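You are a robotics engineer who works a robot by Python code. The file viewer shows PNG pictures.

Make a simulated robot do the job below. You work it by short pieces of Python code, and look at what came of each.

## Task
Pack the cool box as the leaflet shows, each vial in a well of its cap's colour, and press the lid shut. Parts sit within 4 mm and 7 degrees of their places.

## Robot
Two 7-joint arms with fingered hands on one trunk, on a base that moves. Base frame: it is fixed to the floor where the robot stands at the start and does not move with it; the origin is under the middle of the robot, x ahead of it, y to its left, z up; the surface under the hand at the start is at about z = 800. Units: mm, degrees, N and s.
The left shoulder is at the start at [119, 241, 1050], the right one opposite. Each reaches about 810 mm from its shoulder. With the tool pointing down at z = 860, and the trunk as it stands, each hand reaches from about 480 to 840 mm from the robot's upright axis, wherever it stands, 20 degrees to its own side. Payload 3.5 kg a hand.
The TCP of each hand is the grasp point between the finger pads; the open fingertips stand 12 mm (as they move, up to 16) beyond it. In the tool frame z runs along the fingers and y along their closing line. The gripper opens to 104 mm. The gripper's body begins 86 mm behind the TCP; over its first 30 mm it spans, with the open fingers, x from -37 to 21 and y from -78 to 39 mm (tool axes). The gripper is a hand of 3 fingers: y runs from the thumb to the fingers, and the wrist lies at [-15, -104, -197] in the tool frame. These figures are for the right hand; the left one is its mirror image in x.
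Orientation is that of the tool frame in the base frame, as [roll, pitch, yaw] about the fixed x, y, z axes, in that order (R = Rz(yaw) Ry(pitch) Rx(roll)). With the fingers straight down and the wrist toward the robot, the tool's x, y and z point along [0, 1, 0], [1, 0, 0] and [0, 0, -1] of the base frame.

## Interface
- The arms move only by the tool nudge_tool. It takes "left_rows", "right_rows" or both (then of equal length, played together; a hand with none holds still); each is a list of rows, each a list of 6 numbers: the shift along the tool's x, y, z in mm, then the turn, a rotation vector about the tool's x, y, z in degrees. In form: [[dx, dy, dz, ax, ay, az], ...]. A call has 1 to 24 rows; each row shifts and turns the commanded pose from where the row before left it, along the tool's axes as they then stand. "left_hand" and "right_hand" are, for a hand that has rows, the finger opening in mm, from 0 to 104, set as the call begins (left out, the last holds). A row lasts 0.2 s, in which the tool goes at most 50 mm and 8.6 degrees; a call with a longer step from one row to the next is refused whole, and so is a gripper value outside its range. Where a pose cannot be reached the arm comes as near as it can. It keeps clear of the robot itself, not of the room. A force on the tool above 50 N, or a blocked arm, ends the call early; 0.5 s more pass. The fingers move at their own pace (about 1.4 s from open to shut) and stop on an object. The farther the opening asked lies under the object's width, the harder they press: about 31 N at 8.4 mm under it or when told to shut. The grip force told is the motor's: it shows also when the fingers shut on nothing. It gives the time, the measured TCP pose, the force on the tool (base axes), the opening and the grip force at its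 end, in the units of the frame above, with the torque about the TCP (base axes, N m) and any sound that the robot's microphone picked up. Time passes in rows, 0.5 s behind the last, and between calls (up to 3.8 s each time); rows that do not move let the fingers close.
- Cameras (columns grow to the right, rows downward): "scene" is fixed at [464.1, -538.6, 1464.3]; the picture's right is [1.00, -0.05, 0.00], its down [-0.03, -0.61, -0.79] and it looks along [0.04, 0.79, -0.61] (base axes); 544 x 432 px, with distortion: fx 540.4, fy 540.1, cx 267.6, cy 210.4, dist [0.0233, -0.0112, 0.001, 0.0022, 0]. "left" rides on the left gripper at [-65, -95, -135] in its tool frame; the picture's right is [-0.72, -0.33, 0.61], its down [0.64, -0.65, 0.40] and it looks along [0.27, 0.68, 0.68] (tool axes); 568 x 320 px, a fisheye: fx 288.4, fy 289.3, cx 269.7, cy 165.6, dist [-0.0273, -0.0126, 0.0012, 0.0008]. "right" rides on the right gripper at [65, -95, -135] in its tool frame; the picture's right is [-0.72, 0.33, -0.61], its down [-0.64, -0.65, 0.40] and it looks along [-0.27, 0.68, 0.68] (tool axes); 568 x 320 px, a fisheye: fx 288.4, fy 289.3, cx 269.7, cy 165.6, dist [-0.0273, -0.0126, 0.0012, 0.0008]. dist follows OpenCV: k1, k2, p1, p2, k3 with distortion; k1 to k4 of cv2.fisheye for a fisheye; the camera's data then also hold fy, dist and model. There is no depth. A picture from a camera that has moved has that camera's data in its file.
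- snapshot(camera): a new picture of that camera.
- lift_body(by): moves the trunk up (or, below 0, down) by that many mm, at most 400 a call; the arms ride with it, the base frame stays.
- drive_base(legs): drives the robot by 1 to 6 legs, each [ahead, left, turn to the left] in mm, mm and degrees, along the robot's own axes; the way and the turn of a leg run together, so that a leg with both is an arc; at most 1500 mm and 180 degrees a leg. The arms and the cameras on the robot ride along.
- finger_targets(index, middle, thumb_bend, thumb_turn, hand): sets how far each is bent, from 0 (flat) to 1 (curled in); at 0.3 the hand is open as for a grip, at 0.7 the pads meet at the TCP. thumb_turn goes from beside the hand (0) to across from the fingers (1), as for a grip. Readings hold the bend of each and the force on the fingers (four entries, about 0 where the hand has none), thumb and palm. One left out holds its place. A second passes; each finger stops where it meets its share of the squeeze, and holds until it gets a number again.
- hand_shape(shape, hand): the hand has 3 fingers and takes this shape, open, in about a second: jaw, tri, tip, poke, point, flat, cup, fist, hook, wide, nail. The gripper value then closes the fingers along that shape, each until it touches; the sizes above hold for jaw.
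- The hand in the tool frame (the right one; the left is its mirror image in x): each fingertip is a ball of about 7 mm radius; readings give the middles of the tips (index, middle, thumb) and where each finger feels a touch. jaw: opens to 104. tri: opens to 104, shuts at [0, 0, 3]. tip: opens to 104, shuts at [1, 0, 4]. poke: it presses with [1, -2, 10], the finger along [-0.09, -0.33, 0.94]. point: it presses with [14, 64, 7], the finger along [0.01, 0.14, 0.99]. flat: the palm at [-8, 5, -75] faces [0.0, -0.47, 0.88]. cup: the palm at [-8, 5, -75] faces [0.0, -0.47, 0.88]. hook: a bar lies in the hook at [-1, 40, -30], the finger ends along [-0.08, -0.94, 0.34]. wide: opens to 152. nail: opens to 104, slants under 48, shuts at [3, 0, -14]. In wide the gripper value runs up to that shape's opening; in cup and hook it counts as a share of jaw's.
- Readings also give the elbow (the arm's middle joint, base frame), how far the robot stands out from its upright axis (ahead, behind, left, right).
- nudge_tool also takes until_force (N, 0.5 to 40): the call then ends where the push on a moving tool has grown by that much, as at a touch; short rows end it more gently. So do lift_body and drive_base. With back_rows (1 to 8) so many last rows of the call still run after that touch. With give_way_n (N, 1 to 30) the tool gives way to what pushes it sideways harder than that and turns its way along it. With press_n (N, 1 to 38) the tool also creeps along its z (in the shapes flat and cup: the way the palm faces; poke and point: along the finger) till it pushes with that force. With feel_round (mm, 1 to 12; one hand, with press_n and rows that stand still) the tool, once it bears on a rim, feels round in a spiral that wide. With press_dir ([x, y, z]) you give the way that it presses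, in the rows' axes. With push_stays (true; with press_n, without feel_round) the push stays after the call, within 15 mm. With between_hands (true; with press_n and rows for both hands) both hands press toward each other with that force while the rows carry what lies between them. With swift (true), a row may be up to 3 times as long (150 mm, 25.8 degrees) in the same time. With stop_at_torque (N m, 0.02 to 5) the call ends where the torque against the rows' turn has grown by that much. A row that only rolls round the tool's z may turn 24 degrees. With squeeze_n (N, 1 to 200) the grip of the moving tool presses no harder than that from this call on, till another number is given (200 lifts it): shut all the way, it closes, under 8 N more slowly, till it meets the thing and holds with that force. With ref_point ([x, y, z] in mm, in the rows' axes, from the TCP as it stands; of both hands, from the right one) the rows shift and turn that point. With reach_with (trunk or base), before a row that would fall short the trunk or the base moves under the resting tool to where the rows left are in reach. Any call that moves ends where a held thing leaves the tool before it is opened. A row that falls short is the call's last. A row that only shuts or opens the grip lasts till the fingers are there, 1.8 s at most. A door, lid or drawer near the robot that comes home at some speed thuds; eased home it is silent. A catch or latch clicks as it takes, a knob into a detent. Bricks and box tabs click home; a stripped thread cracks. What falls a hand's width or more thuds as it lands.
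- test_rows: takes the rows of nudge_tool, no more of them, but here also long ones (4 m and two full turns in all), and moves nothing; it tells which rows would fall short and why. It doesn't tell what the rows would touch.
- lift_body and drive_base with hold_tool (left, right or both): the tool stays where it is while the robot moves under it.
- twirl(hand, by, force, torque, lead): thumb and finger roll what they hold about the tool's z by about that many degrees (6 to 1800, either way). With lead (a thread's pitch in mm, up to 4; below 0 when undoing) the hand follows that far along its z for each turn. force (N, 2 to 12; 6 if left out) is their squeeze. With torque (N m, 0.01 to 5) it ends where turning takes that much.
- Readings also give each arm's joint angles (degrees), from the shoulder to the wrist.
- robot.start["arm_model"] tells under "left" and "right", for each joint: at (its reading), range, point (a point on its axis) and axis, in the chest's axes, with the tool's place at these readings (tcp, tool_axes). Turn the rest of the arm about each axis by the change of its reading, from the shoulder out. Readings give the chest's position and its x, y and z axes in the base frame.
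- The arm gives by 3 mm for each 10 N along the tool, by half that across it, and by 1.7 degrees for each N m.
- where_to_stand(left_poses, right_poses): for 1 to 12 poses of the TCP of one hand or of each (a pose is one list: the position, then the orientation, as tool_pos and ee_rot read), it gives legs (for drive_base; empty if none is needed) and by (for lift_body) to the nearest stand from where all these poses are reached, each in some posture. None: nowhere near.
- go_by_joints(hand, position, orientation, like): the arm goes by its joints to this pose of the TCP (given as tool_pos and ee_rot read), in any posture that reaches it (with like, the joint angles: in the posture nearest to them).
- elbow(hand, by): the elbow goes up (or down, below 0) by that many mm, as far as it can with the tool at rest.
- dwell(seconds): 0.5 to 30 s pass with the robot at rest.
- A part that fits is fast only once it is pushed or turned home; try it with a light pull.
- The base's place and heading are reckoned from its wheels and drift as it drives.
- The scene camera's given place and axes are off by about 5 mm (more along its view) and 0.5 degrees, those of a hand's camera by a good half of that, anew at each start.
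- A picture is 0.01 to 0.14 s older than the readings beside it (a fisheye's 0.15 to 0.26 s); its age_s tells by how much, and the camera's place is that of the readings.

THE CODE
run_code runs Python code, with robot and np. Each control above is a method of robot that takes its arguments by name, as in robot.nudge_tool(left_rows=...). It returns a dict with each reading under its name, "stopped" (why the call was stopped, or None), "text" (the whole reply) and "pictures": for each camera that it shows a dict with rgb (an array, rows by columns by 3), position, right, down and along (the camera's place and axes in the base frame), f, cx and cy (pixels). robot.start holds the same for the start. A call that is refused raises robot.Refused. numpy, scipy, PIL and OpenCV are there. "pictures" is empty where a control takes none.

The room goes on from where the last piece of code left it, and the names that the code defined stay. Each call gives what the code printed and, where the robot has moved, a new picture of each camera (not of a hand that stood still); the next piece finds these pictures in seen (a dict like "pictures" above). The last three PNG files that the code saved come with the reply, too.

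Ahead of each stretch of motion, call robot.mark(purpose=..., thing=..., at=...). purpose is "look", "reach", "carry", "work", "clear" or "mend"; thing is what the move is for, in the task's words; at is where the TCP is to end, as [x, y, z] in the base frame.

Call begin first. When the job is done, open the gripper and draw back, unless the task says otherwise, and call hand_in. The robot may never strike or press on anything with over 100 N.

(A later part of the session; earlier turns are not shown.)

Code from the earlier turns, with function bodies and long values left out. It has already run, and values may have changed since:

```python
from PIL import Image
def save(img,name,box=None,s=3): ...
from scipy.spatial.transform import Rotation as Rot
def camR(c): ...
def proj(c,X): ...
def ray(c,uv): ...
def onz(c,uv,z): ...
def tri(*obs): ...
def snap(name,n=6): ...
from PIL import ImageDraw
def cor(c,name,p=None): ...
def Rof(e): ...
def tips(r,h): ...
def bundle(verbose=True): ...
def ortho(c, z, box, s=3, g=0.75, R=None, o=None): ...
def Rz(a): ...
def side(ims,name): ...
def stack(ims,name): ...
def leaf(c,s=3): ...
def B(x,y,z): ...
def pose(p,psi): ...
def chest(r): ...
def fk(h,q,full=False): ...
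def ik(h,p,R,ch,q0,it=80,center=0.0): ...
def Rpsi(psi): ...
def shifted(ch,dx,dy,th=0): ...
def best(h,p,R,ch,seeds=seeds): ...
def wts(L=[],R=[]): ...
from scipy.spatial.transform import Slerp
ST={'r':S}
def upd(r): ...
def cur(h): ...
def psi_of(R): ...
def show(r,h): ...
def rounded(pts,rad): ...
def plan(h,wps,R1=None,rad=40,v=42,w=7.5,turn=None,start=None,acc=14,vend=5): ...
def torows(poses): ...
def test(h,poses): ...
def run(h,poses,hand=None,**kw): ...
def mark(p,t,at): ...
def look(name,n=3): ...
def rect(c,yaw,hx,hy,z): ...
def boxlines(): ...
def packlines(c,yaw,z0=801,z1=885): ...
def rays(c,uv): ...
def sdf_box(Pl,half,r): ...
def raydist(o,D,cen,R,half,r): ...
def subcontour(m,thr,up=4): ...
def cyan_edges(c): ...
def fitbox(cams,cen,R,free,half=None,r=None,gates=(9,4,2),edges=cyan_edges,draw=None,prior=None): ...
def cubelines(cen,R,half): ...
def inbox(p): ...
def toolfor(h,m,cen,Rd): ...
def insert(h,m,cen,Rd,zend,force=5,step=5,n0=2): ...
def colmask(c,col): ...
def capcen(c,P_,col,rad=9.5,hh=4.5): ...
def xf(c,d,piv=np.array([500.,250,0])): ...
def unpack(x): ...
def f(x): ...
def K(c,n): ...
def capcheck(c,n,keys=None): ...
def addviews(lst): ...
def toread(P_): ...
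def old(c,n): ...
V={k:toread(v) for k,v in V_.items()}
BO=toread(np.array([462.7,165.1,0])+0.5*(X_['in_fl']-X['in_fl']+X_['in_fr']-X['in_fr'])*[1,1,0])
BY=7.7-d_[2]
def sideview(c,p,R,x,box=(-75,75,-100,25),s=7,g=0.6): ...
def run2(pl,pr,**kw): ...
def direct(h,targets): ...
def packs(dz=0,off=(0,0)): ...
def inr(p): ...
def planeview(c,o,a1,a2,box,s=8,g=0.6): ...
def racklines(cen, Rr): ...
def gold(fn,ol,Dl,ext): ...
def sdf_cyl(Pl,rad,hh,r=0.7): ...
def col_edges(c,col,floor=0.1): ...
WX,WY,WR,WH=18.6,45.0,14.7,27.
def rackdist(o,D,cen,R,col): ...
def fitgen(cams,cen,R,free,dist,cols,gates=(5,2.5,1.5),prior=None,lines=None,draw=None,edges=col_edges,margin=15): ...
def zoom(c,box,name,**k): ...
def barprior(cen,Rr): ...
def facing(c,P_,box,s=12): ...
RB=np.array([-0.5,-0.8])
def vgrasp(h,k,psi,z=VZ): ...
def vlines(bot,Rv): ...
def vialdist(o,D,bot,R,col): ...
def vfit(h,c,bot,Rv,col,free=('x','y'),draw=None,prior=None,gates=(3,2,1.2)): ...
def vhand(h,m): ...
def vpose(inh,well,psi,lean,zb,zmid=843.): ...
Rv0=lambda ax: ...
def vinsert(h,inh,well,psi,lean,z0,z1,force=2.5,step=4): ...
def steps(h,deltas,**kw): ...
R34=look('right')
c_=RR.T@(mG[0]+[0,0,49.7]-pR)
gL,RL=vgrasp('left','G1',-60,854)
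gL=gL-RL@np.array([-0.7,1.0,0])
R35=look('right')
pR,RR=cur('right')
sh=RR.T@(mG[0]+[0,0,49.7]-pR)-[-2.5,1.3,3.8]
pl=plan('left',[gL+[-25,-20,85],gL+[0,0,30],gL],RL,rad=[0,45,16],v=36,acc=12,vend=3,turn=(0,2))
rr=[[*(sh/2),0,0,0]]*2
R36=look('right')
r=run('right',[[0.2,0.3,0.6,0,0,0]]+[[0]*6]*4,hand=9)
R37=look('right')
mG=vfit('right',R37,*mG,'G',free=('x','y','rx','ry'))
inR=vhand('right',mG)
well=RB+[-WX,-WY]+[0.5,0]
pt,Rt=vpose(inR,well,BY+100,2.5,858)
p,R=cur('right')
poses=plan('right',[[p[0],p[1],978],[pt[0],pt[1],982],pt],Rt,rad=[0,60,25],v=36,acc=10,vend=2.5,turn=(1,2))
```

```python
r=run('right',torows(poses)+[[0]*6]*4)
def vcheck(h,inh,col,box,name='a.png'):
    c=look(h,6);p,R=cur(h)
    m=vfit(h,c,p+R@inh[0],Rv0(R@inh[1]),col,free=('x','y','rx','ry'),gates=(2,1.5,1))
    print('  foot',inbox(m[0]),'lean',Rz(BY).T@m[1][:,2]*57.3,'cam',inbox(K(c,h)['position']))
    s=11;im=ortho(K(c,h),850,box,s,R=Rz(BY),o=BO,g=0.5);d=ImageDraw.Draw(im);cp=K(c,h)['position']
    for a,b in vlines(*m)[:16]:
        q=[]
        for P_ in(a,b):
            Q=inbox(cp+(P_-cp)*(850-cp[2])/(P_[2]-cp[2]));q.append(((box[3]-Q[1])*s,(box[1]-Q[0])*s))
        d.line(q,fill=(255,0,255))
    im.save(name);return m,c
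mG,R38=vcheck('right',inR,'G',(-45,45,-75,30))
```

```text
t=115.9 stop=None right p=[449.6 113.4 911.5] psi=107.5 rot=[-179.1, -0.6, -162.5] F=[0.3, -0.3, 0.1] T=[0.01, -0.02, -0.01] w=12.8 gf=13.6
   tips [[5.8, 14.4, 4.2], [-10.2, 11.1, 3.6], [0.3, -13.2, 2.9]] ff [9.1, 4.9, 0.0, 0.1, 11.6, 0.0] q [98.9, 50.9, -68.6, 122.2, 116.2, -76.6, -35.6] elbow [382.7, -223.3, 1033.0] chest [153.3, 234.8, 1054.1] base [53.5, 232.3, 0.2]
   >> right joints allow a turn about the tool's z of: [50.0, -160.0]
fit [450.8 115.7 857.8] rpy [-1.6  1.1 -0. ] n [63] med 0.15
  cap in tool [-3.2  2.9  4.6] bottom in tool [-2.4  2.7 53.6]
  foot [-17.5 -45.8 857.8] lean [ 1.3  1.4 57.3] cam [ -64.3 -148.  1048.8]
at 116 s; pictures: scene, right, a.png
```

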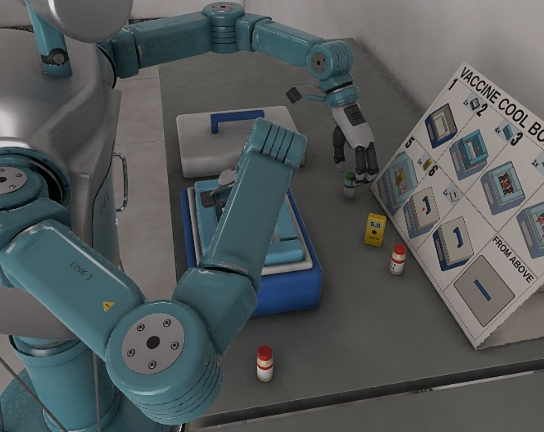

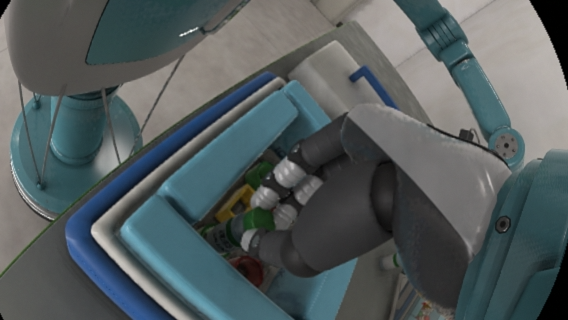

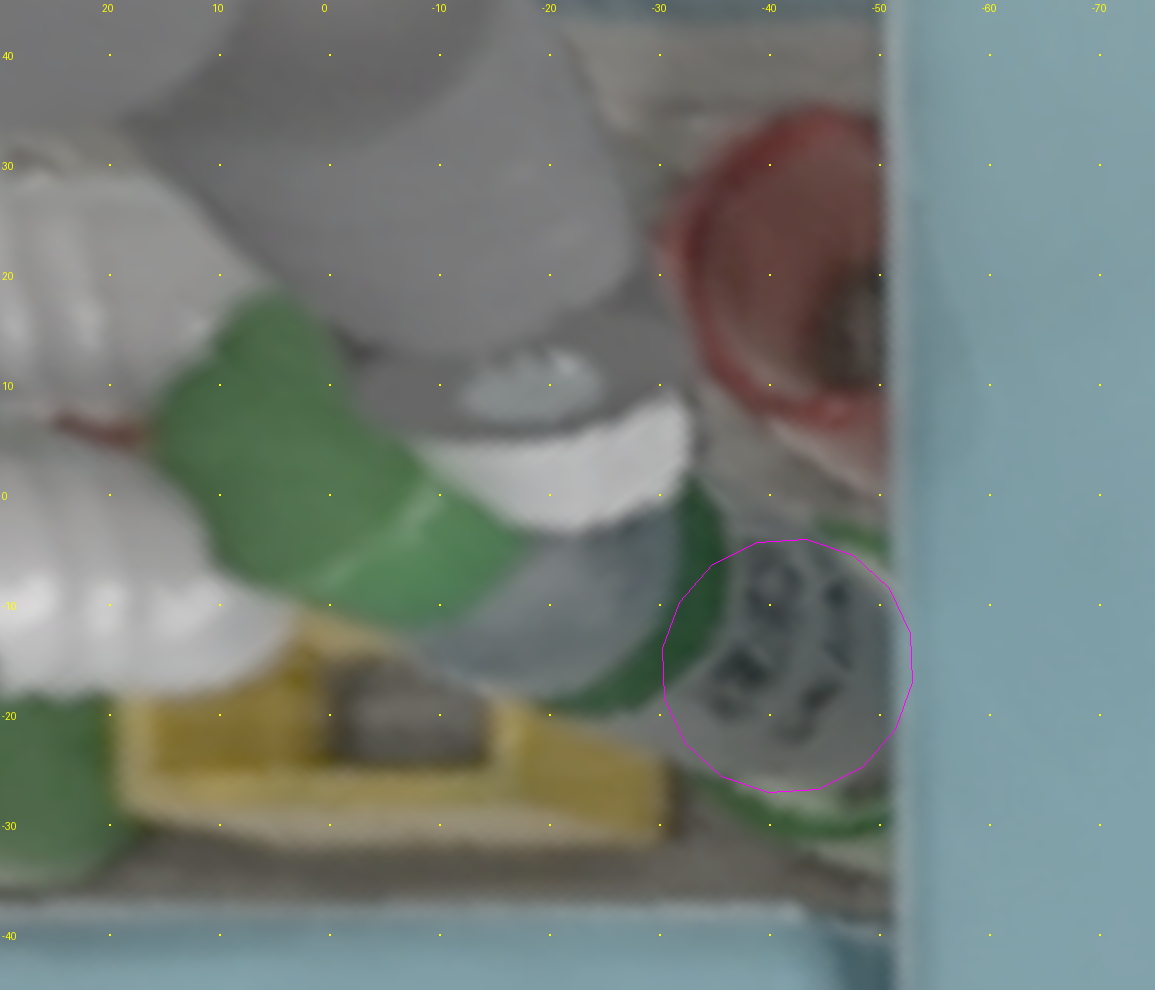

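```python
def vins2(h,m,target,dlean=(0,0),z1=832,force=2.5):
    p0,R0=cur(h);foot=m[0];fl=R0.T@(foot-p0)
    dR=Rot.from_rotvec(Rz(BY)@np.radians([-dlean[1],dlean[0],0])).as_matrix();Rt=dR@R0
    ax=dR@m[1][:,2];poses=[(p0,R0)];f0=B(target[0],target[1],850)
    at=lambda z:f0+ax*min(0,z-850)/ax[2]*0.6+np.array([0,0,z-850-min(0,z-850)*0.6])
    sl=Slerp([0,1],Rot.from_matrix([R0,Rt]))
    for t in(0.5,1):
        R=sl(t).as_matrix();poses.append((foot+(at(855)-foot)*t-R@fl,R))
    for z in np.r_[853,851,np.linspace(848,z1,6)]: poses.append((at(z)-Rt@fl,Rt))
    r=run(h,poses,until_force=force);p,R=cur(h);print('  foot',inbox(p+R@fl));return r
r=vins2('right',mG,(-16.9,-44.6),dlean=(-0.5,1.0))
R39=look('right',6)
ortho(K(R39,'right'),850,(-45,45,-75,30),9,R=Rz(BY),o=BO,g=0.45).save('a.png')
```

```text
t=118.3 stop=None right p=[447.9 115.7 887.3] psi=107.9 rot=[-178.3, -0.6, -162.1] F=[0.1, 0.6, 0.3] T=[-0.01, 0.01, -0.01] w=12.9 gf=14.4
   tips [[5.8, 14.4, 4.2], [-10.2, 11.1, 3.6], [0.3, -13.2, 2.9]] ff [9.0, 4.9, 0.1, 0.0, 11.7, 0.0] q [96.2, 50.7, -70.3, 123.5, 112.2, -74.9, -36.0] elbow [383.6, -220.3, 1023.3] chest [153.3, 234.8, 1054.1] base [53.5, 232.3, 0.2]
   >> right joints allow a turn about the tool's z of: [50.0, -160.0]
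  foot [-18.7 -44.  833.6]
at 118 s; pictures: scene, right, a.png
```

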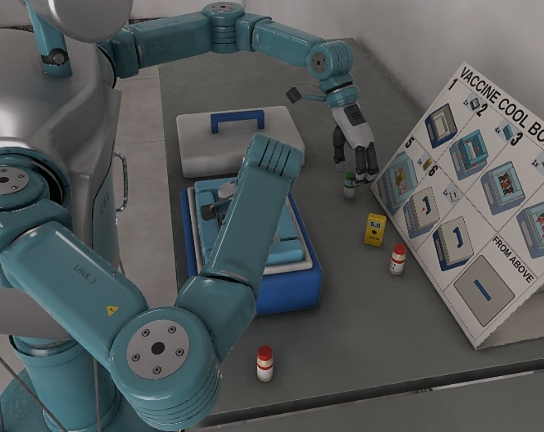

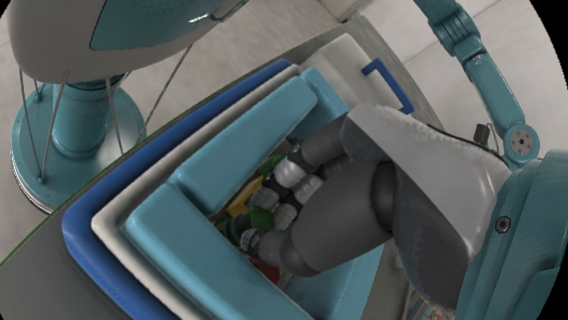

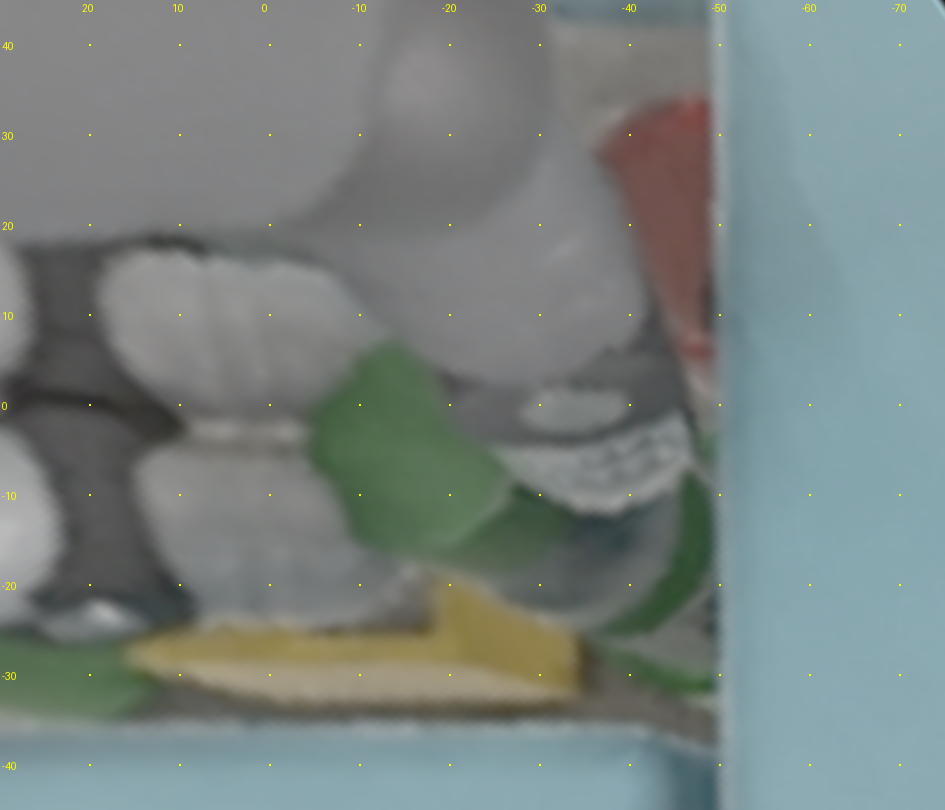

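```python
r=steps('right',[[0,0,-2]]*2,until_force=2.5)
p,R=cur('right')
mark('clear','green vial',p+[0,0,50])
r=run('right',[[0]*6]*2,hand=22)
p,R=cur('right')
gR,RR=vgrasp('right','R2',58,854);gR=gR+[1.5,-0.8,0]-RR@np.array([0,1.0,0])
mark('reach','red vial',gR)
pr=plan('right',[p-R[:,2]*56,gR+[-35,-3,85],gR+[0,0,30],gR],RR,rad=[0,20,45,16],v=36,acc=9,vend=3,turn=(1,3))
test('right',pr)
L40=look('left');mL=vfit('left',L40,np.r_[V['G1'][:2],801],np.eye(3),'G')
pL,RL=cur('left');sh=RL.T@(mL[0]+[0,0,49.7]-pL)-[1.8,2.0,3.8];print('shift',sh)
a=torows(pr)
r=run('right',a[:3])
r=run2([list(map(float,[*(sh/2),0,0,0]))]*2,a[3:]+[[0]*6]*2,left_hand=25,right_hand=38)
L41=look('left');mL=vfit('left',L41,*mL,'G',draw='a.png')
```

```text
t=119.0 stop=None right p=[448.2 115.  881. ] psi=107.9 rot=[-178.3, -0.6, -162.1] F=[-0.2, -0.3, 0.5] T=[-0.01, 0.01, -0.01] w=13.1 gf=14.1
   tips [[5.8, 14.4, 4.2], [-11.0, 10.1, 2.9], [1.3, -13.1, 2.0]] ff [9.4, 4.2, 0.0, 0.0, 11.5, 0.0] q [95.7, 50.9, -70.6, 123.6, 111.7, -74.6, -36.3] elbow [382.1, -223.1, 1019.2] chest [153.3, 234.9, 1054.1] base [53.5, 232.3, 0.2]
   >> right joints allow a turn about the tool's z of: [50.0, -170.0]
t=120.4 stop=None right p=[448.4 116.  882. ] psi=107.9 rot=[-178.2, -0.6, -162.1] F=[-0.7, 3.0, -0.7] T=[-0.05, 0.02, 0.02] w=20.5 gf=0.1
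   tips [[5.9, 16.8, 3.6], [-10.7, 14.4, 3.8], [1.0, -16.8, 2.3]] ff [0.0, 0.0, 0.0, 0.1, 2.4, 0.1] q [95.7, 50.8, -70.6, 123.6, 111.6, -74.6, -36.2] elbow [385.3, -221.3, 1021.0] chest [153.3, 235.1, 1054.1] base [53.5, 232.4, 0.2]
   >> right joints allow a turn about the tool's z of: [50.0, -170.0]
15 rows: every row is in reach
right fingertips at the last pose, as now bent (base frame): [[722.0, 140.0, 850.0], [736.0, 130.0, 850.0], [708.0, 109.0, 852.0]]
fit [676.  341.6 801. ] rpy [0. 0. 0.] n [87] med 0.16
  cap in tool [0.3 5.1 4.3] bottom in tool [ 0.2  5.1 53.3]
shift [-1.5  3.  -0.2]
t=121.5 stop=None right p=[455.1 117.6 936. ] psi=107.4 rot=[-178.3, -0.7, -162.6] F=[0.3, 1.1, -0.5] T=[0.0, -0.01, 0.05] w=24.0 gf=0.1
   tips [[5.1, 16.3, 4.1], [-10.5, 17.8, 4.0], [2.1, -18.6, 2.0]] ff [0.0, 0.1, 0.1, 0.0, 0.0, 0.0] q [102.1, 48.5, -67.7, 119.6, 117.8, -79.1, -33.9] elbow [396.1, -212.8, 1044.6] chest [152.3, 234.2, 1056.1] base [53.5, 232.3, 0.2]
   >> right joints allow a turn about the tool's z of: [60.0, -160.0]
t=124.3 stop=None left p=[673.5 341.4 853.8] psi=-59.9 rot=[-179.9, -0.1, 30.1] F=[0.5, 0.5, -0.1] T=[-0.01, 0.01, 0.0] w=24.2 gf=0.1
   tips [[-5.8, 19.5, 4.1], [10.8, 19.5, 3.8], [-0.3, -20.1, 3.4]] ff [0.1, 0.0, 0.0, 0.0, 0.0, 0.1] q [106.3, 36.2, -90.2, 85.6, 97.9, -53.7, -13.2] elbow [430.1, 633.7, 1051.4] chest [152.0, 234.3, 1056.2] base [53.5, 232.3, 0.2]
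   >> left joints allow a turn about the tool's z of: [60.0, -170.0]
   >> right joints allow a turn about the tool's z of: [140.0, -40.0]
t=124.3 stop=None right p=[717.5 122.9 852.9] psi=58.2 rot=[-179.9, 0.3, 148.2] F=[-0.2, -0.4, 0.2] T=[0.02, -0.02, 0.02] w=38.8 gf=0.0
   tips [[6.8, 24.9, 3.5], [-11.4, 25.3, 3.5], [-0.2, -26.7, 2.1]] ff [0.1, 0.1, 0.0, 0.0, 0.0, 0.0] q [98.5, 30.2, -76.4, 72.0, 92.3, -61.9, -19.9] elbow [445.0, -134.1, 1023.0] chest [152.0, 234.3, 1056.2] base [53.5, 232.3, 0.2]
   >> left joints allow a turn about the tool's z of: [60.0, -170.0]
   >> right joints allow a turn about the tool's z of: [140.0, -40.0]
fit [675.3 341.6 801. ] rpy [0. 0. 0.] n [70] med 0.34
  cap in tool [1.7 0.7 3.8] bottom in tool [ 1.6  0.8 52.8]
at 124 s; pictures: scene, right, left, a.png
```

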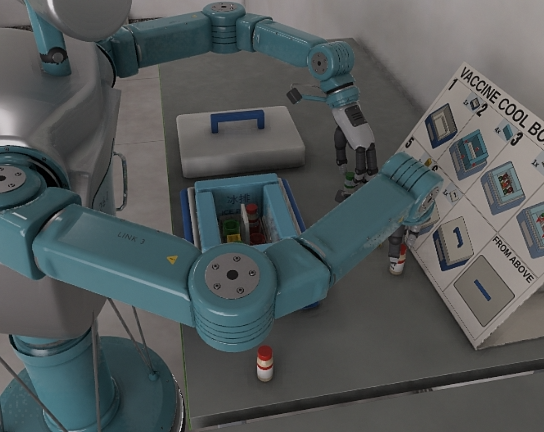

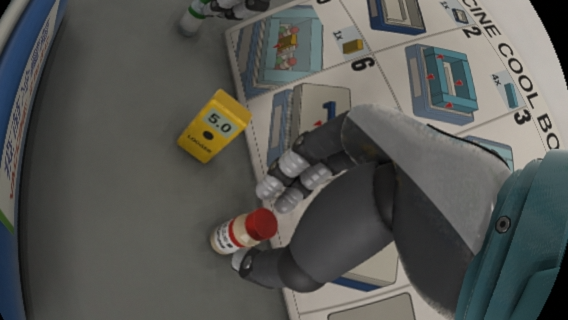

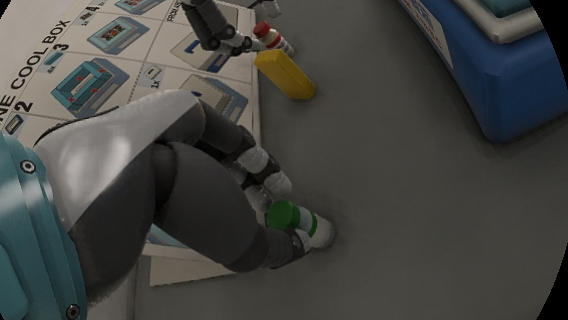

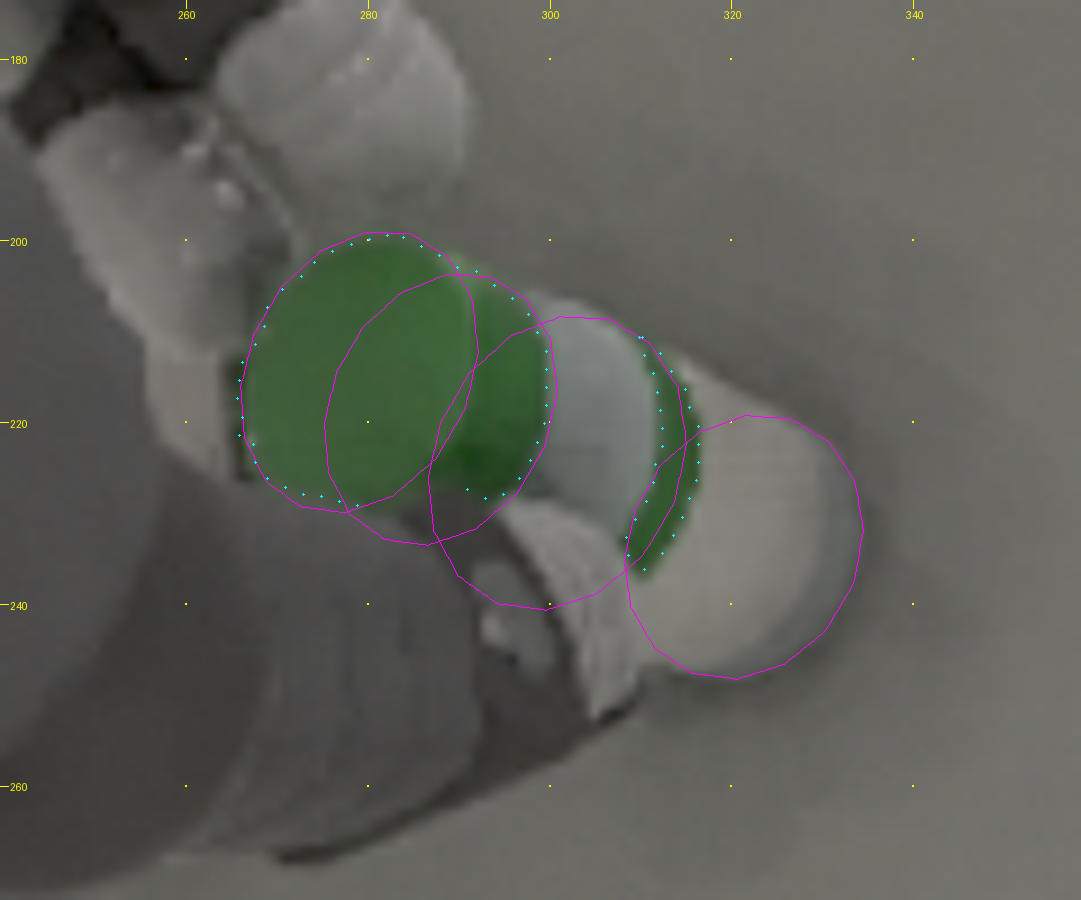

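```python
cr=look('right',5);cl=look('left',5);cs=look('scene',4)
mR=vfit('right',cr,np.r_[V['R2'][:2],801.],np.eye(3),'R',draw='a.png')
print(mR[0])
mL2=vfit('left',cl,mL[0],np.eye(3),'G',draw='b.png');print(mL2[0])
Image.fromarray(cs['rgb']).resize((1088,864),Image.BICUBIC).save('c.png')
show(ST['r'],'left');show(ST['r'],'right')
```

```text
fit [723.2 124.  801. ] rpy [0. 0. 0.] n [82] med 0.12
  cap in tool [-4.3  3.9  2.9] bottom in tool [-4.   4.  51.9]
[723.2 124.  801. ]
fit [675.3 341.6 801. ] rpy [0. 0. 0.] n [69] med 0.33
  cap in tool [1.7 0.7 3.8] bottom in tool [ 1.6  0.8 52.8]
[675.3 341.6 801. ]
t=124.3 stop=None left p=[673.5 341.4 853.8] psi=-59.9 rot=[-179.9, -0.1, 30.1] F=[0.5, 0.5, -0.1] T=[-0.01, 0.01, 0.0] w=24.2 gf=0.1
   tips [[-5.8, 19.5, 4.1], [10.8, 19.5, 3.8], [-0.3, -20.1, 3.4]] ff [0.1, 0.0, 0.0, 0.0, 0.0, 0.1] q [106.3, 36.2, -90.2, 85.6, 97.9, -53.7, -13.2] elbow [430.1, 633.7, 1051.4] chest [152.0, 234.3, 1056.2] base [53.5, 232.3, 0.2]
   >> left joints allow a turn about the tool's z of: [60.0, -170.0]
   >> right joints allow a turn about the tool's z of: [140.0, -40.0]
t=124.3 stop=None right p=[717.5 122.9 852.9] psi=58.2 rot=[-179.9, 0.3, 148.2] F=[-0.2, -0.4, 0.2] T=[0.02, -0.02, 0.02] w=38.8 gf=0.0
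   tips [[6.8, 24.9, 3.5], [-11.4, 25.3, 3.5], [-0.2, -26.7, 2.1]] ff [0.1, 0.1, 0.0, 0.0, 0.0, 0.0] q [98.5, 30.2, -76.4, 72.0, 92.3, -61.9, -19.9] elbow [445.0, -134.1, 1023.0] chest [152.0, 234.3, 1056.2] base [53.5, 232.3, 0.2]
   >> left joints allow a turn about the tool's z of: [60.0, -170.0]
   >> right joints allow a turn about the tool's z of: [140.0, -40.0]
at 124 s; pictures: a.png, b.png, c.png
```

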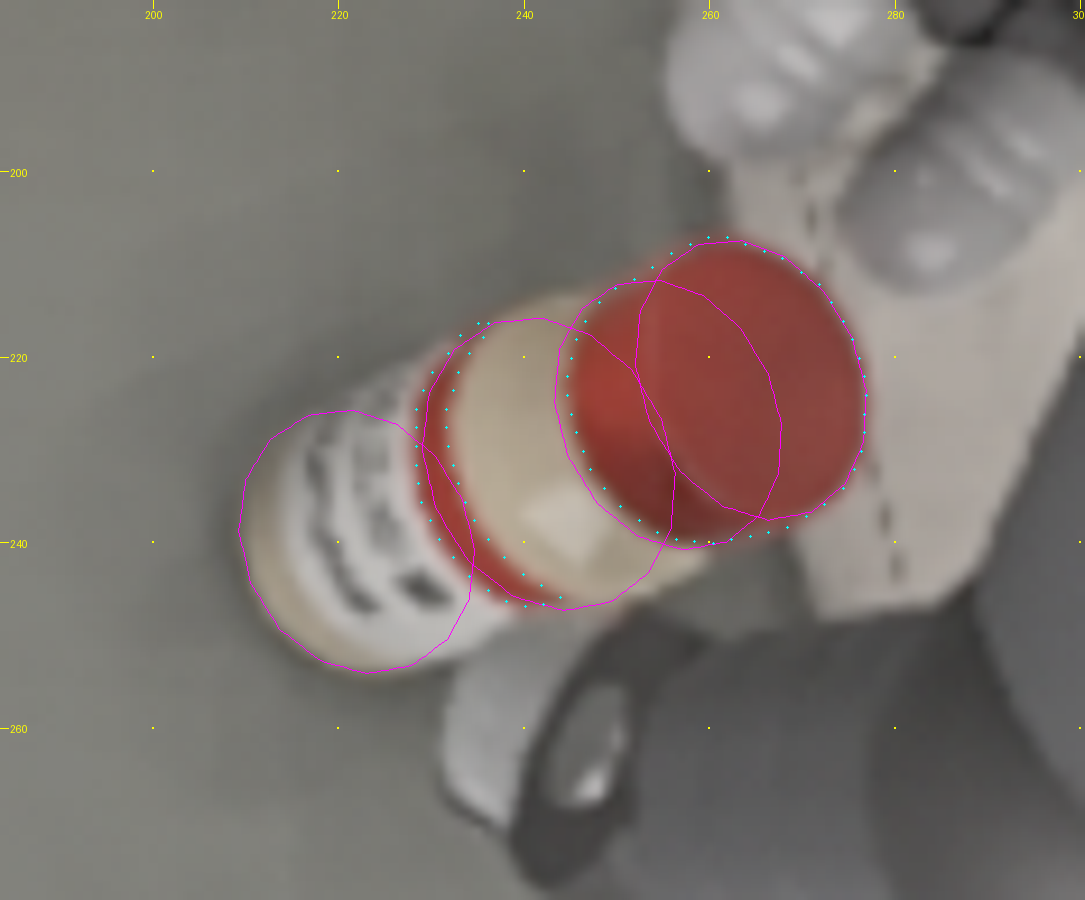

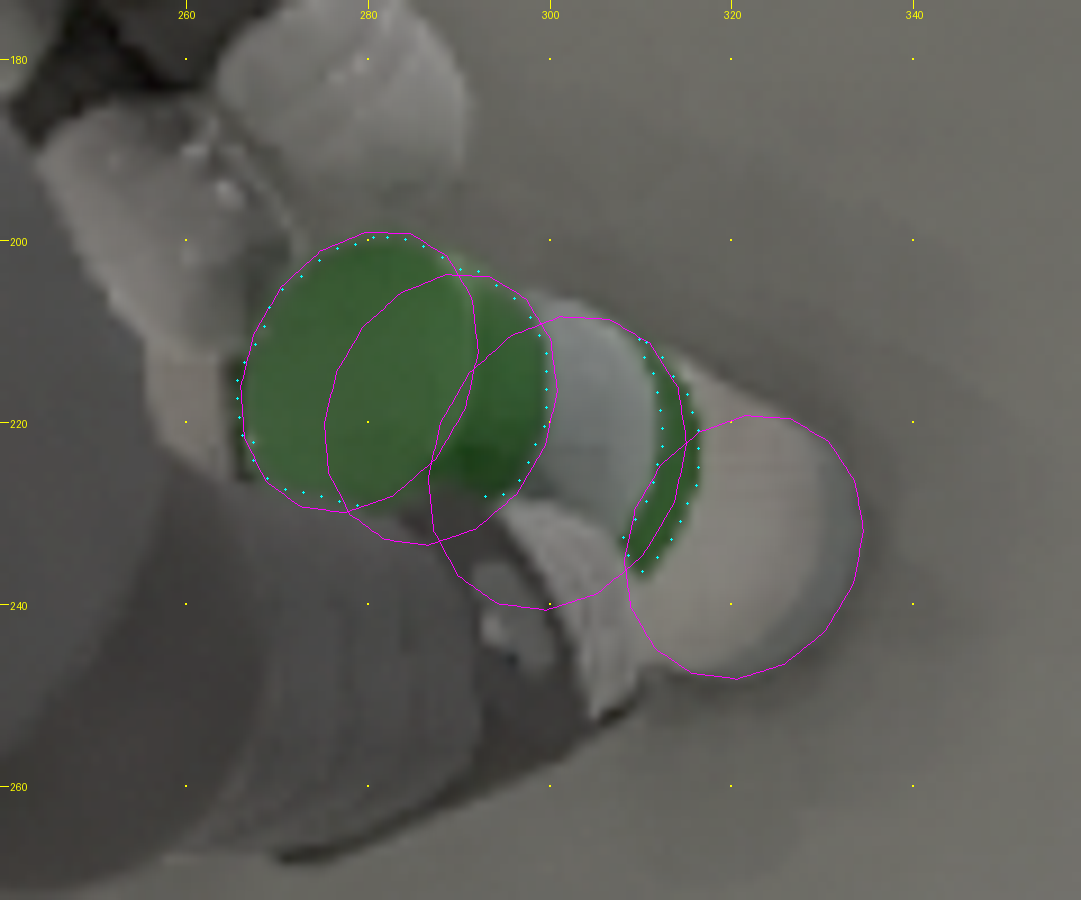

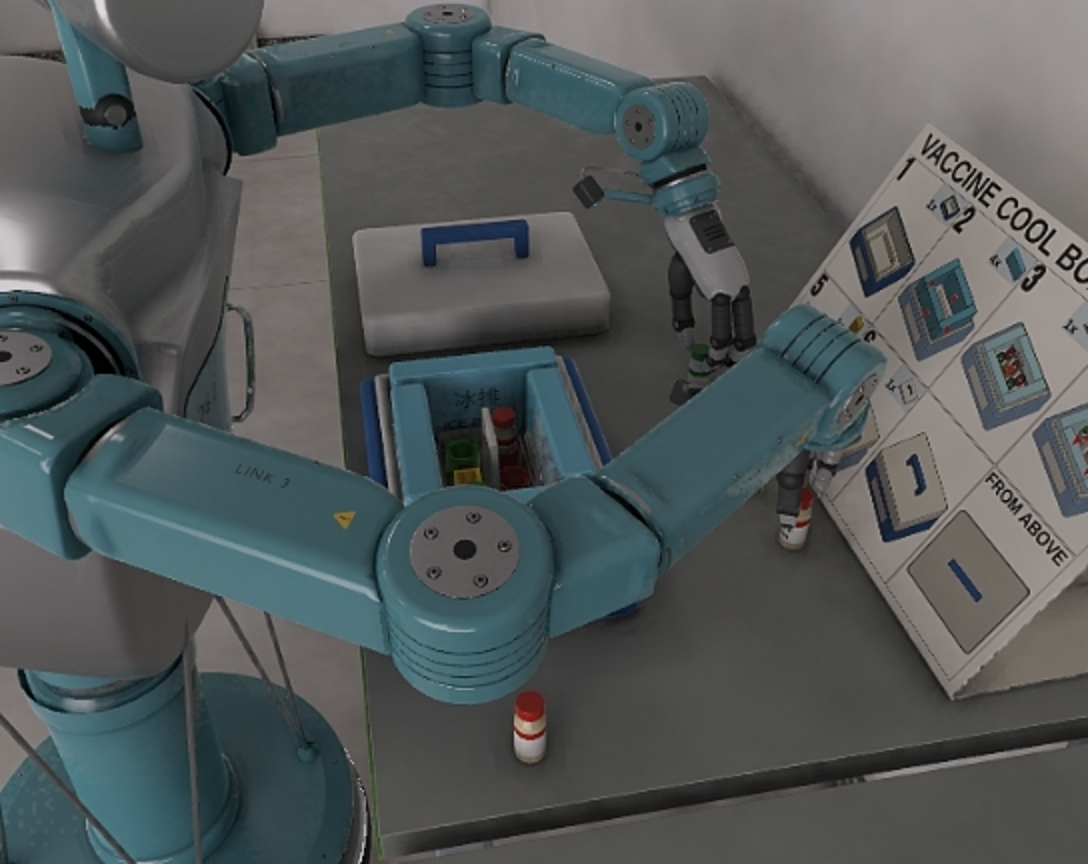

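```python
mark('reach','green vial',cur('left')[0])
Z=[0]*6
r=run2([[-0.5,-1,0,0,0,0]]+[Z]*5,[[-0.9,1.0,-0.5,0,0,0],[-0.9,0.9,-0.4,0,0,0]],left_hand=9,right_hand=26)
cl=look('left',5);cr=look('right',5)
mL=vfit('left',cl,mL[0],np.eye(3),'G',free=('x','y','rx','ry'),draw='b.png')
mR=vfit('right',cr,mR[0],np.eye(3),'R',draw='a.png')
inL=vhand('left',mL);print(inL)
```

```text
t=126.0 stop=None left p=[672.1 341.6 853.1] psi=-59.9 rot=[-179.9, -0.1, 30.1] F=[-0.1, 0.3, -0.7] T=[-0.02, 0.0, -0.01] w=13.2 gf=12.7
   tips [[-5.1, 10.6, 3.8], [11.4, 12.5, 2.9], [0.1, -13.4, 1.9]] ff [8.4, 4.6, 0.1, 0.0, 12.0, 0.0] q [106.3, 36.5, -90.2, 86.2, 97.8, -53.7, -13.0] elbow [429.6, 632.0, 1050.3] chest [152.0, 234.3, 1056.2] base [53.5, 232.3, 0.2]
   >> left joints allow a turn about the tool's z of: [70.0, -170.0]
   >> right joints allow a turn about the tool's z of: [140.0, -40.0]
t=126.0 stop=None right p=[719.6 124.3 854.8] psi=58.2 rot=[180.0, 0.3, 148.2] F=[-0.5, -0.4, -0.5] T=[-0.03, -0.01, -0.01] w=25.0 gf=0.0
   tips [[5.9, 19.8, 4.0], [-10.7, 20.4, 4.2], [0.0, -21.1, 2.5]] ff [0.1, 0.0, 0.0, 0.1, 0.0, 0.1] q [98.7, 29.6, -76.3, 71.1, 92.4, -62.1, -20.3] elbow [447.9, -129.1, 1023.6] chest [152.0, 234.3, 1056.2] base [53.5, 232.3, 0.2]
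   >> left joints allow a turn about the tool's z of: [70.0, -170.0]
   >> right joints allow a turn about the tool's z of: [140.0, -40.0]
fit [677.6 344.1 801. ] rpy [ 0.8 -0.8 -0. ] n [57] med 0.15
  cap in tool [5.  0.9 3.1] bottom in tool [ 5.9  0.7 52.1]
fit [722.  122.5 801. ] rpy [0. 0. 0.] n [77] med 0.18
  cap in tool [-3.  -0.3  4.8] bottom in tool [-2.7 -0.3 53.8]
(array([ 5.9,  0.7, 52.1]), array([-0.,  0., -1.]))
at 126 s; pictures: scene, right, left, b.png, a.png
```

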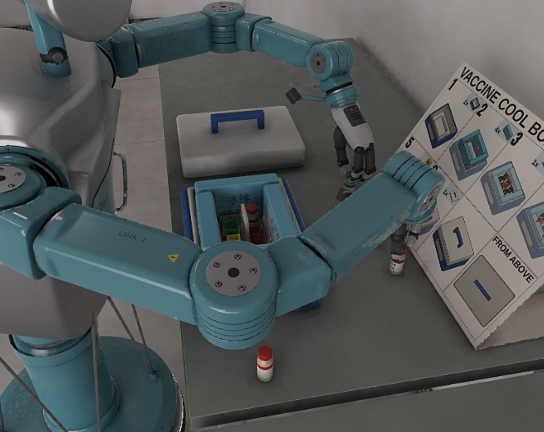

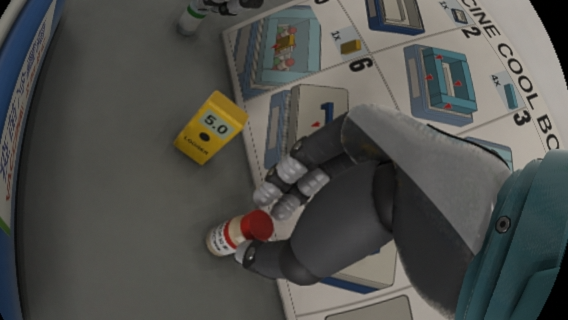

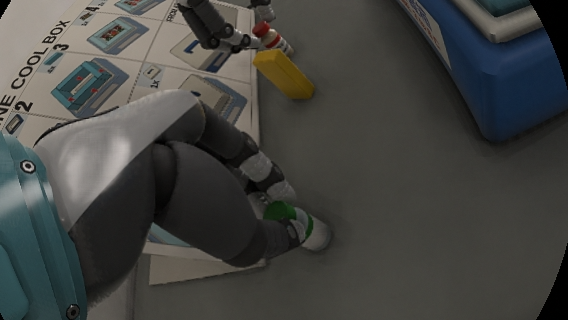

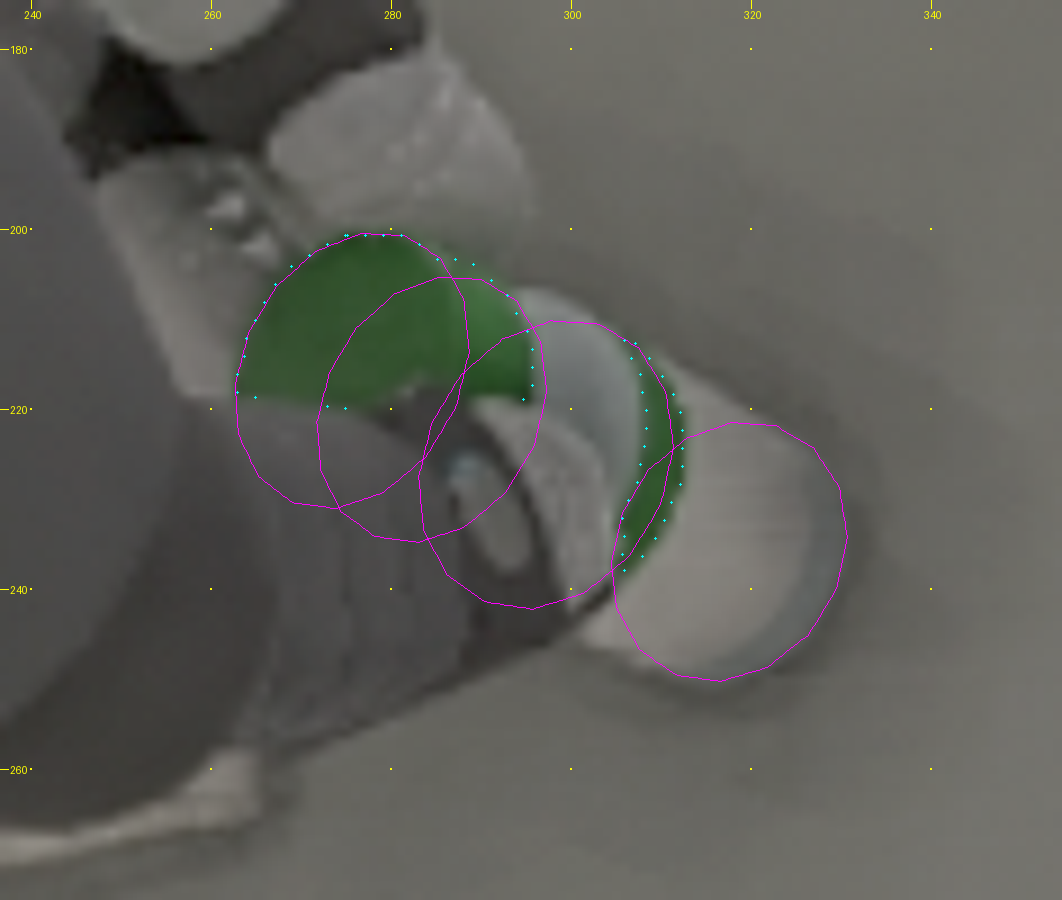

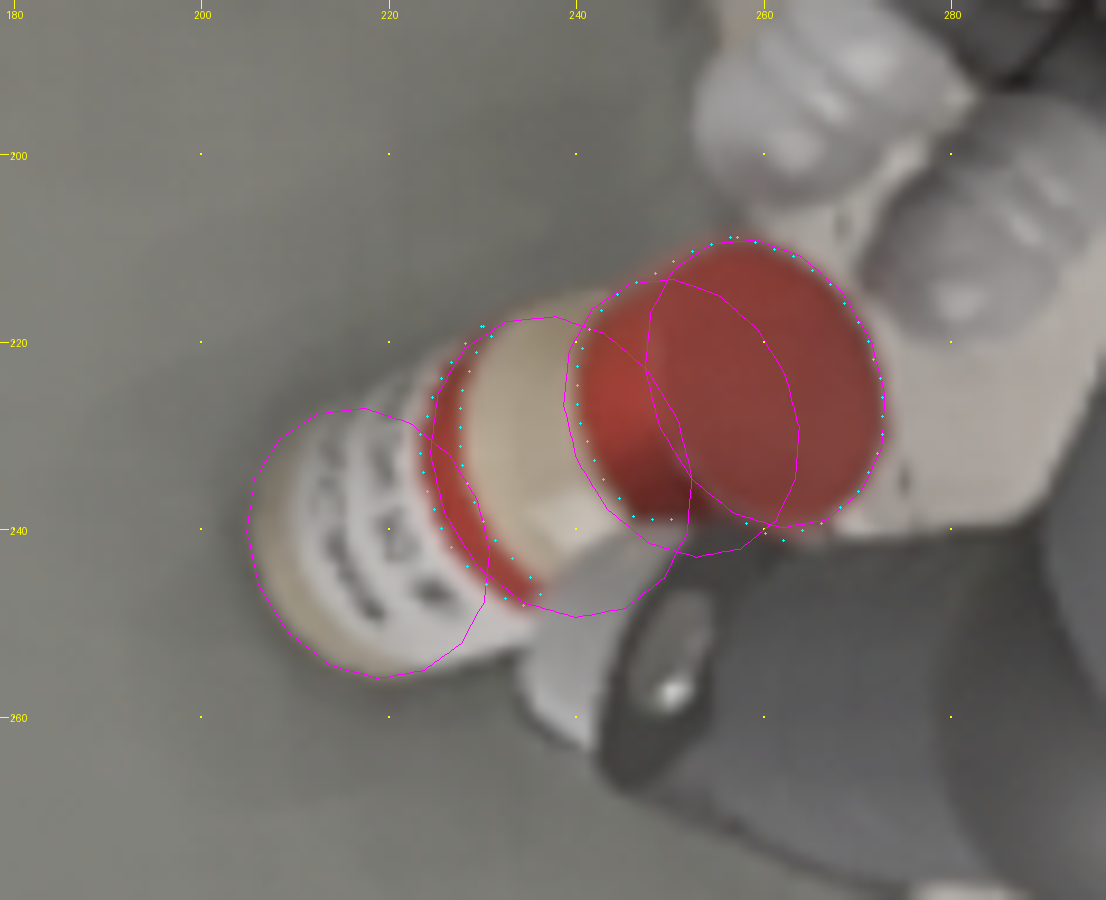

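```python
wellG1=np.array(RB[:2])+[-WX,WY]
pt,Rt=vpose(inL,wellG1,BY-100,-2.5,858)
p0,R0=cur('left')
ps=plan('left',[p0+[0,0,70],np.r_[p0[:2]*0.75+pt[:2]*0.25,982],np.r_[pt[:2],982],pt],Rt,rad=40,turn=(1,3))
test('left',ps);print(pt,psi_of(Rt),len(ps))
for p,R in ps: print(np.round(inbox(p+R@inL[0])),end=' ')
```

```text
13 rows: every row is in reach
left fingertips at the last pose, as now bent (base frame): [[427.0, 192.0, 908.0], [443.0, 189.0, 908.0], [433.0, 217.0, 910.0]]
[432.2 202.8 910.2] -92.04770267800583 14
[239. 149. 801.] [239. 149. 814.] [238. 149. 841.] [226. 144. 878.] [199. 133. 907.] [164. 118. 926.] [125. 103. 930.] [ 86.  87. 930.] [ 47.  71. 930.] [  9.  55. 929.] [-16.  45. 910.] [-19.  44. 885.] [-19.  44. 867.] [-19.  44. 858.]
at 126 s; pictures: scene
```

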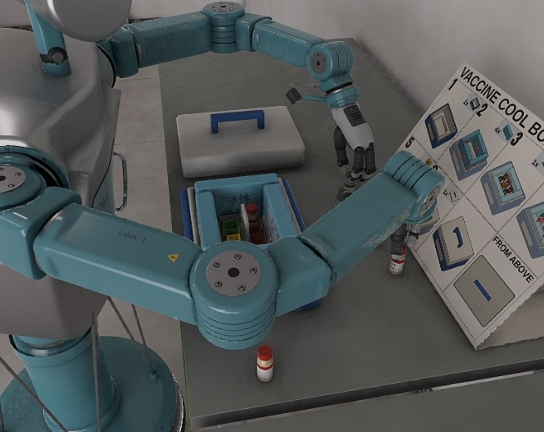

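```python
mark('carry','green vial',pt)
rowsL=torows(ps)+[Z]*4
r=run2(rowsL,[[-0.3,-1.0,0.6,0,0,0]],right_hand=9)
mL,cl=vcheck('left',inL,'G',(-50,20,10,80))
cr=look('right',5)
mR=vfit('right',cr,mR[0],np.eye(3),'R',free=('x','y','rx','ry'),draw='b.png');inR=vhand('right',mR);print(inR)
```

```text
t=129.5 stop=None left p=[432.1 201.6 912.7] psi=-92.2 rot=[-177.6, 1.6, -2.1] F=[0.5, 0.2, 0.4] T=[-0.01, -0.01, -0.04] w=12.7 gf=13.4
   tips [[-5.2, 10.8, 3.8], [11.6, 13.2, 3.8], [-0.6, -14.4, 3.6]] ff [7.2, 4.5, 0.1, 0.0, 10.7, 0.0] q [115.6, 24.7, -87.7, 119.2, 100.6, -56.4, 3.1] elbow [451.6, 576.9, 1099.5] chest [150.9, 235.1, 1058.2] base [53.5, 232.3, 0.2]
   >> left joints allow a turn about the tool's z of: [170.0, -180.0]
   >> right joints allow a turn about the tool's z of: [140.0, -40.0]
t=129.5 stop=None right p=[720.  122.7 854.2] psi=58.2 rot=[180.0, 0.2, 148.2] F=[-0.4, -0.2, 0.6] T=[-0.01, 0.03, 0.0] w=11.6 gf=11.2
   tips [[6.0, 13.0, 3.9], [-11.6, 11.6, 3.1], [0.2, -15.0, 3.3]] ff [8.0, 0.8, 0.0, 0.1, 8.7, 0.1] q [99.2, 29.7, -78.0, 70.6, 93.7, -61.1, -20.8] elbow [444.3, -127.9, 1026.3] chest [150.9, 235.1, 1058.2] base [53.5, 232.3, 0.2]
   >> left joints allow a turn about the tool's z of: [170.0, -180.0]
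   >> right joints allow a turn about the tool's z of: [140.0, -40.0]
fit [433.8 201.8 860.4] rpy [1.8 2.2 0.1] n [55] med 0.14
  cap in tool [3.7 1.4 3.2] bottom in tool [ 3.1  1.9 52.2]
  foot [-22.5  41.8 860.4] lean [ 1.9 -2.1 57.2] cam [ -63.8  139.  1050.4]
fit [722.8 124.8 801. ] rpy [-1.2  0.3 -0. ] n [67] med 0.14
  cap in tool [-1.   4.3  4.2] bottom in tool [-1.1  3.3 53.2]
(array([-1.1,  3.3, 53.2]), array([ 0.,  0., -1.]))
at 130 s; pictures: scene, right, left, a.png, b.png
```

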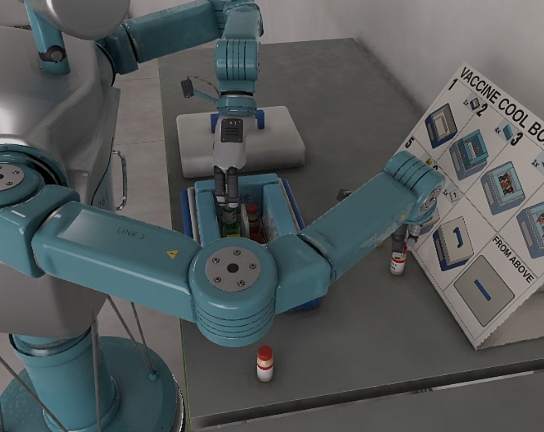

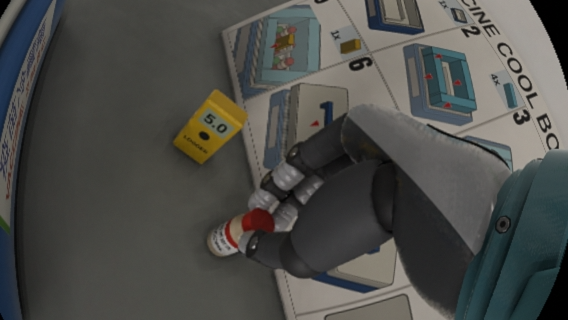

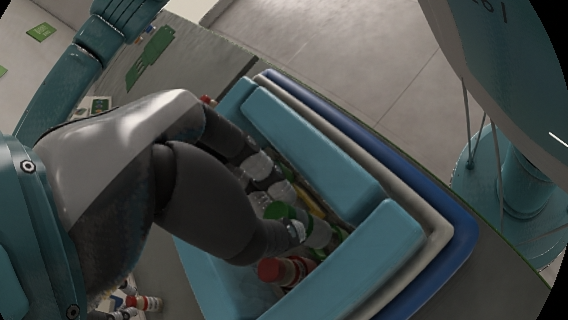

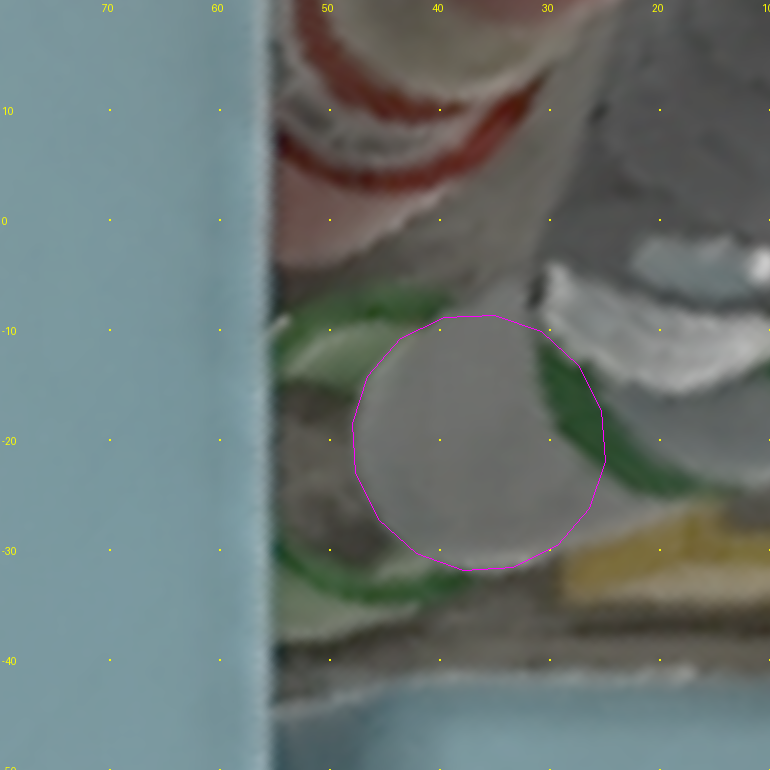

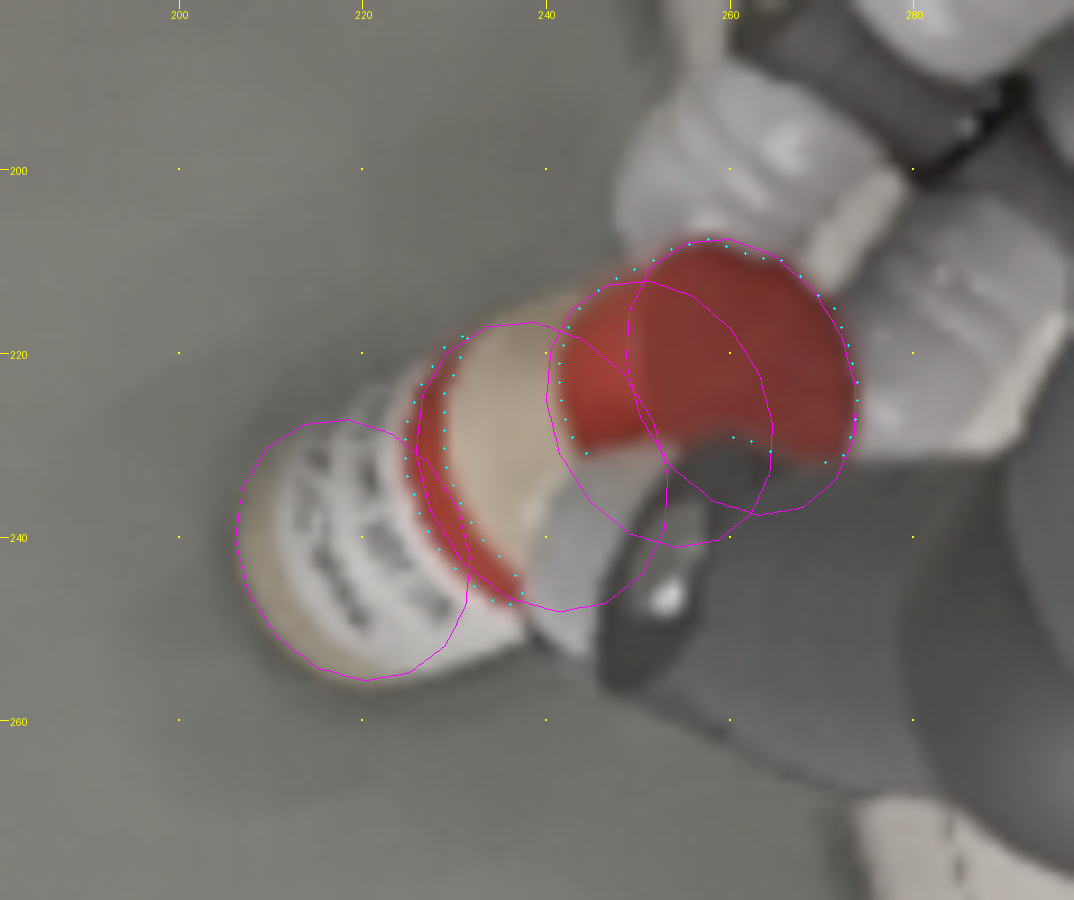

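```python
r=vins2('left',mL,(-20.4,45.0),dlean=(-1.3,0),z1=832)
```

```text
t=131.9 stop=None left p=[432.5 204.7 883.9] psi=-92.1 rot=[-177.8, 0.2, -2.1] F=[1.1, -0.8, 0.3] T=[-0.03, -0.02, 0.02] w=12.7 gf=13.0
   tips [[-5.2, 10.8, 3.8], [11.6, 13.2, 3.8], [-0.6, -14.4, 3.6]] ff [7.1, 4.8, 0.1, 0.1, 10.6, 0.0] q [113.0, 25.6, -90.6, 121.7, 94.4, -54.1, 4.5] elbow [451.6, 584.7, 1089.7] chest [150.9, 235.1, 1058.2] base [53.5, 232.3, 0.2]
   >> left joints allow a turn about the tool's z of: [180.0, -170.0]
  foot [-20.4  44.4 831.7]
at 132 s; pictures: scene, left
```

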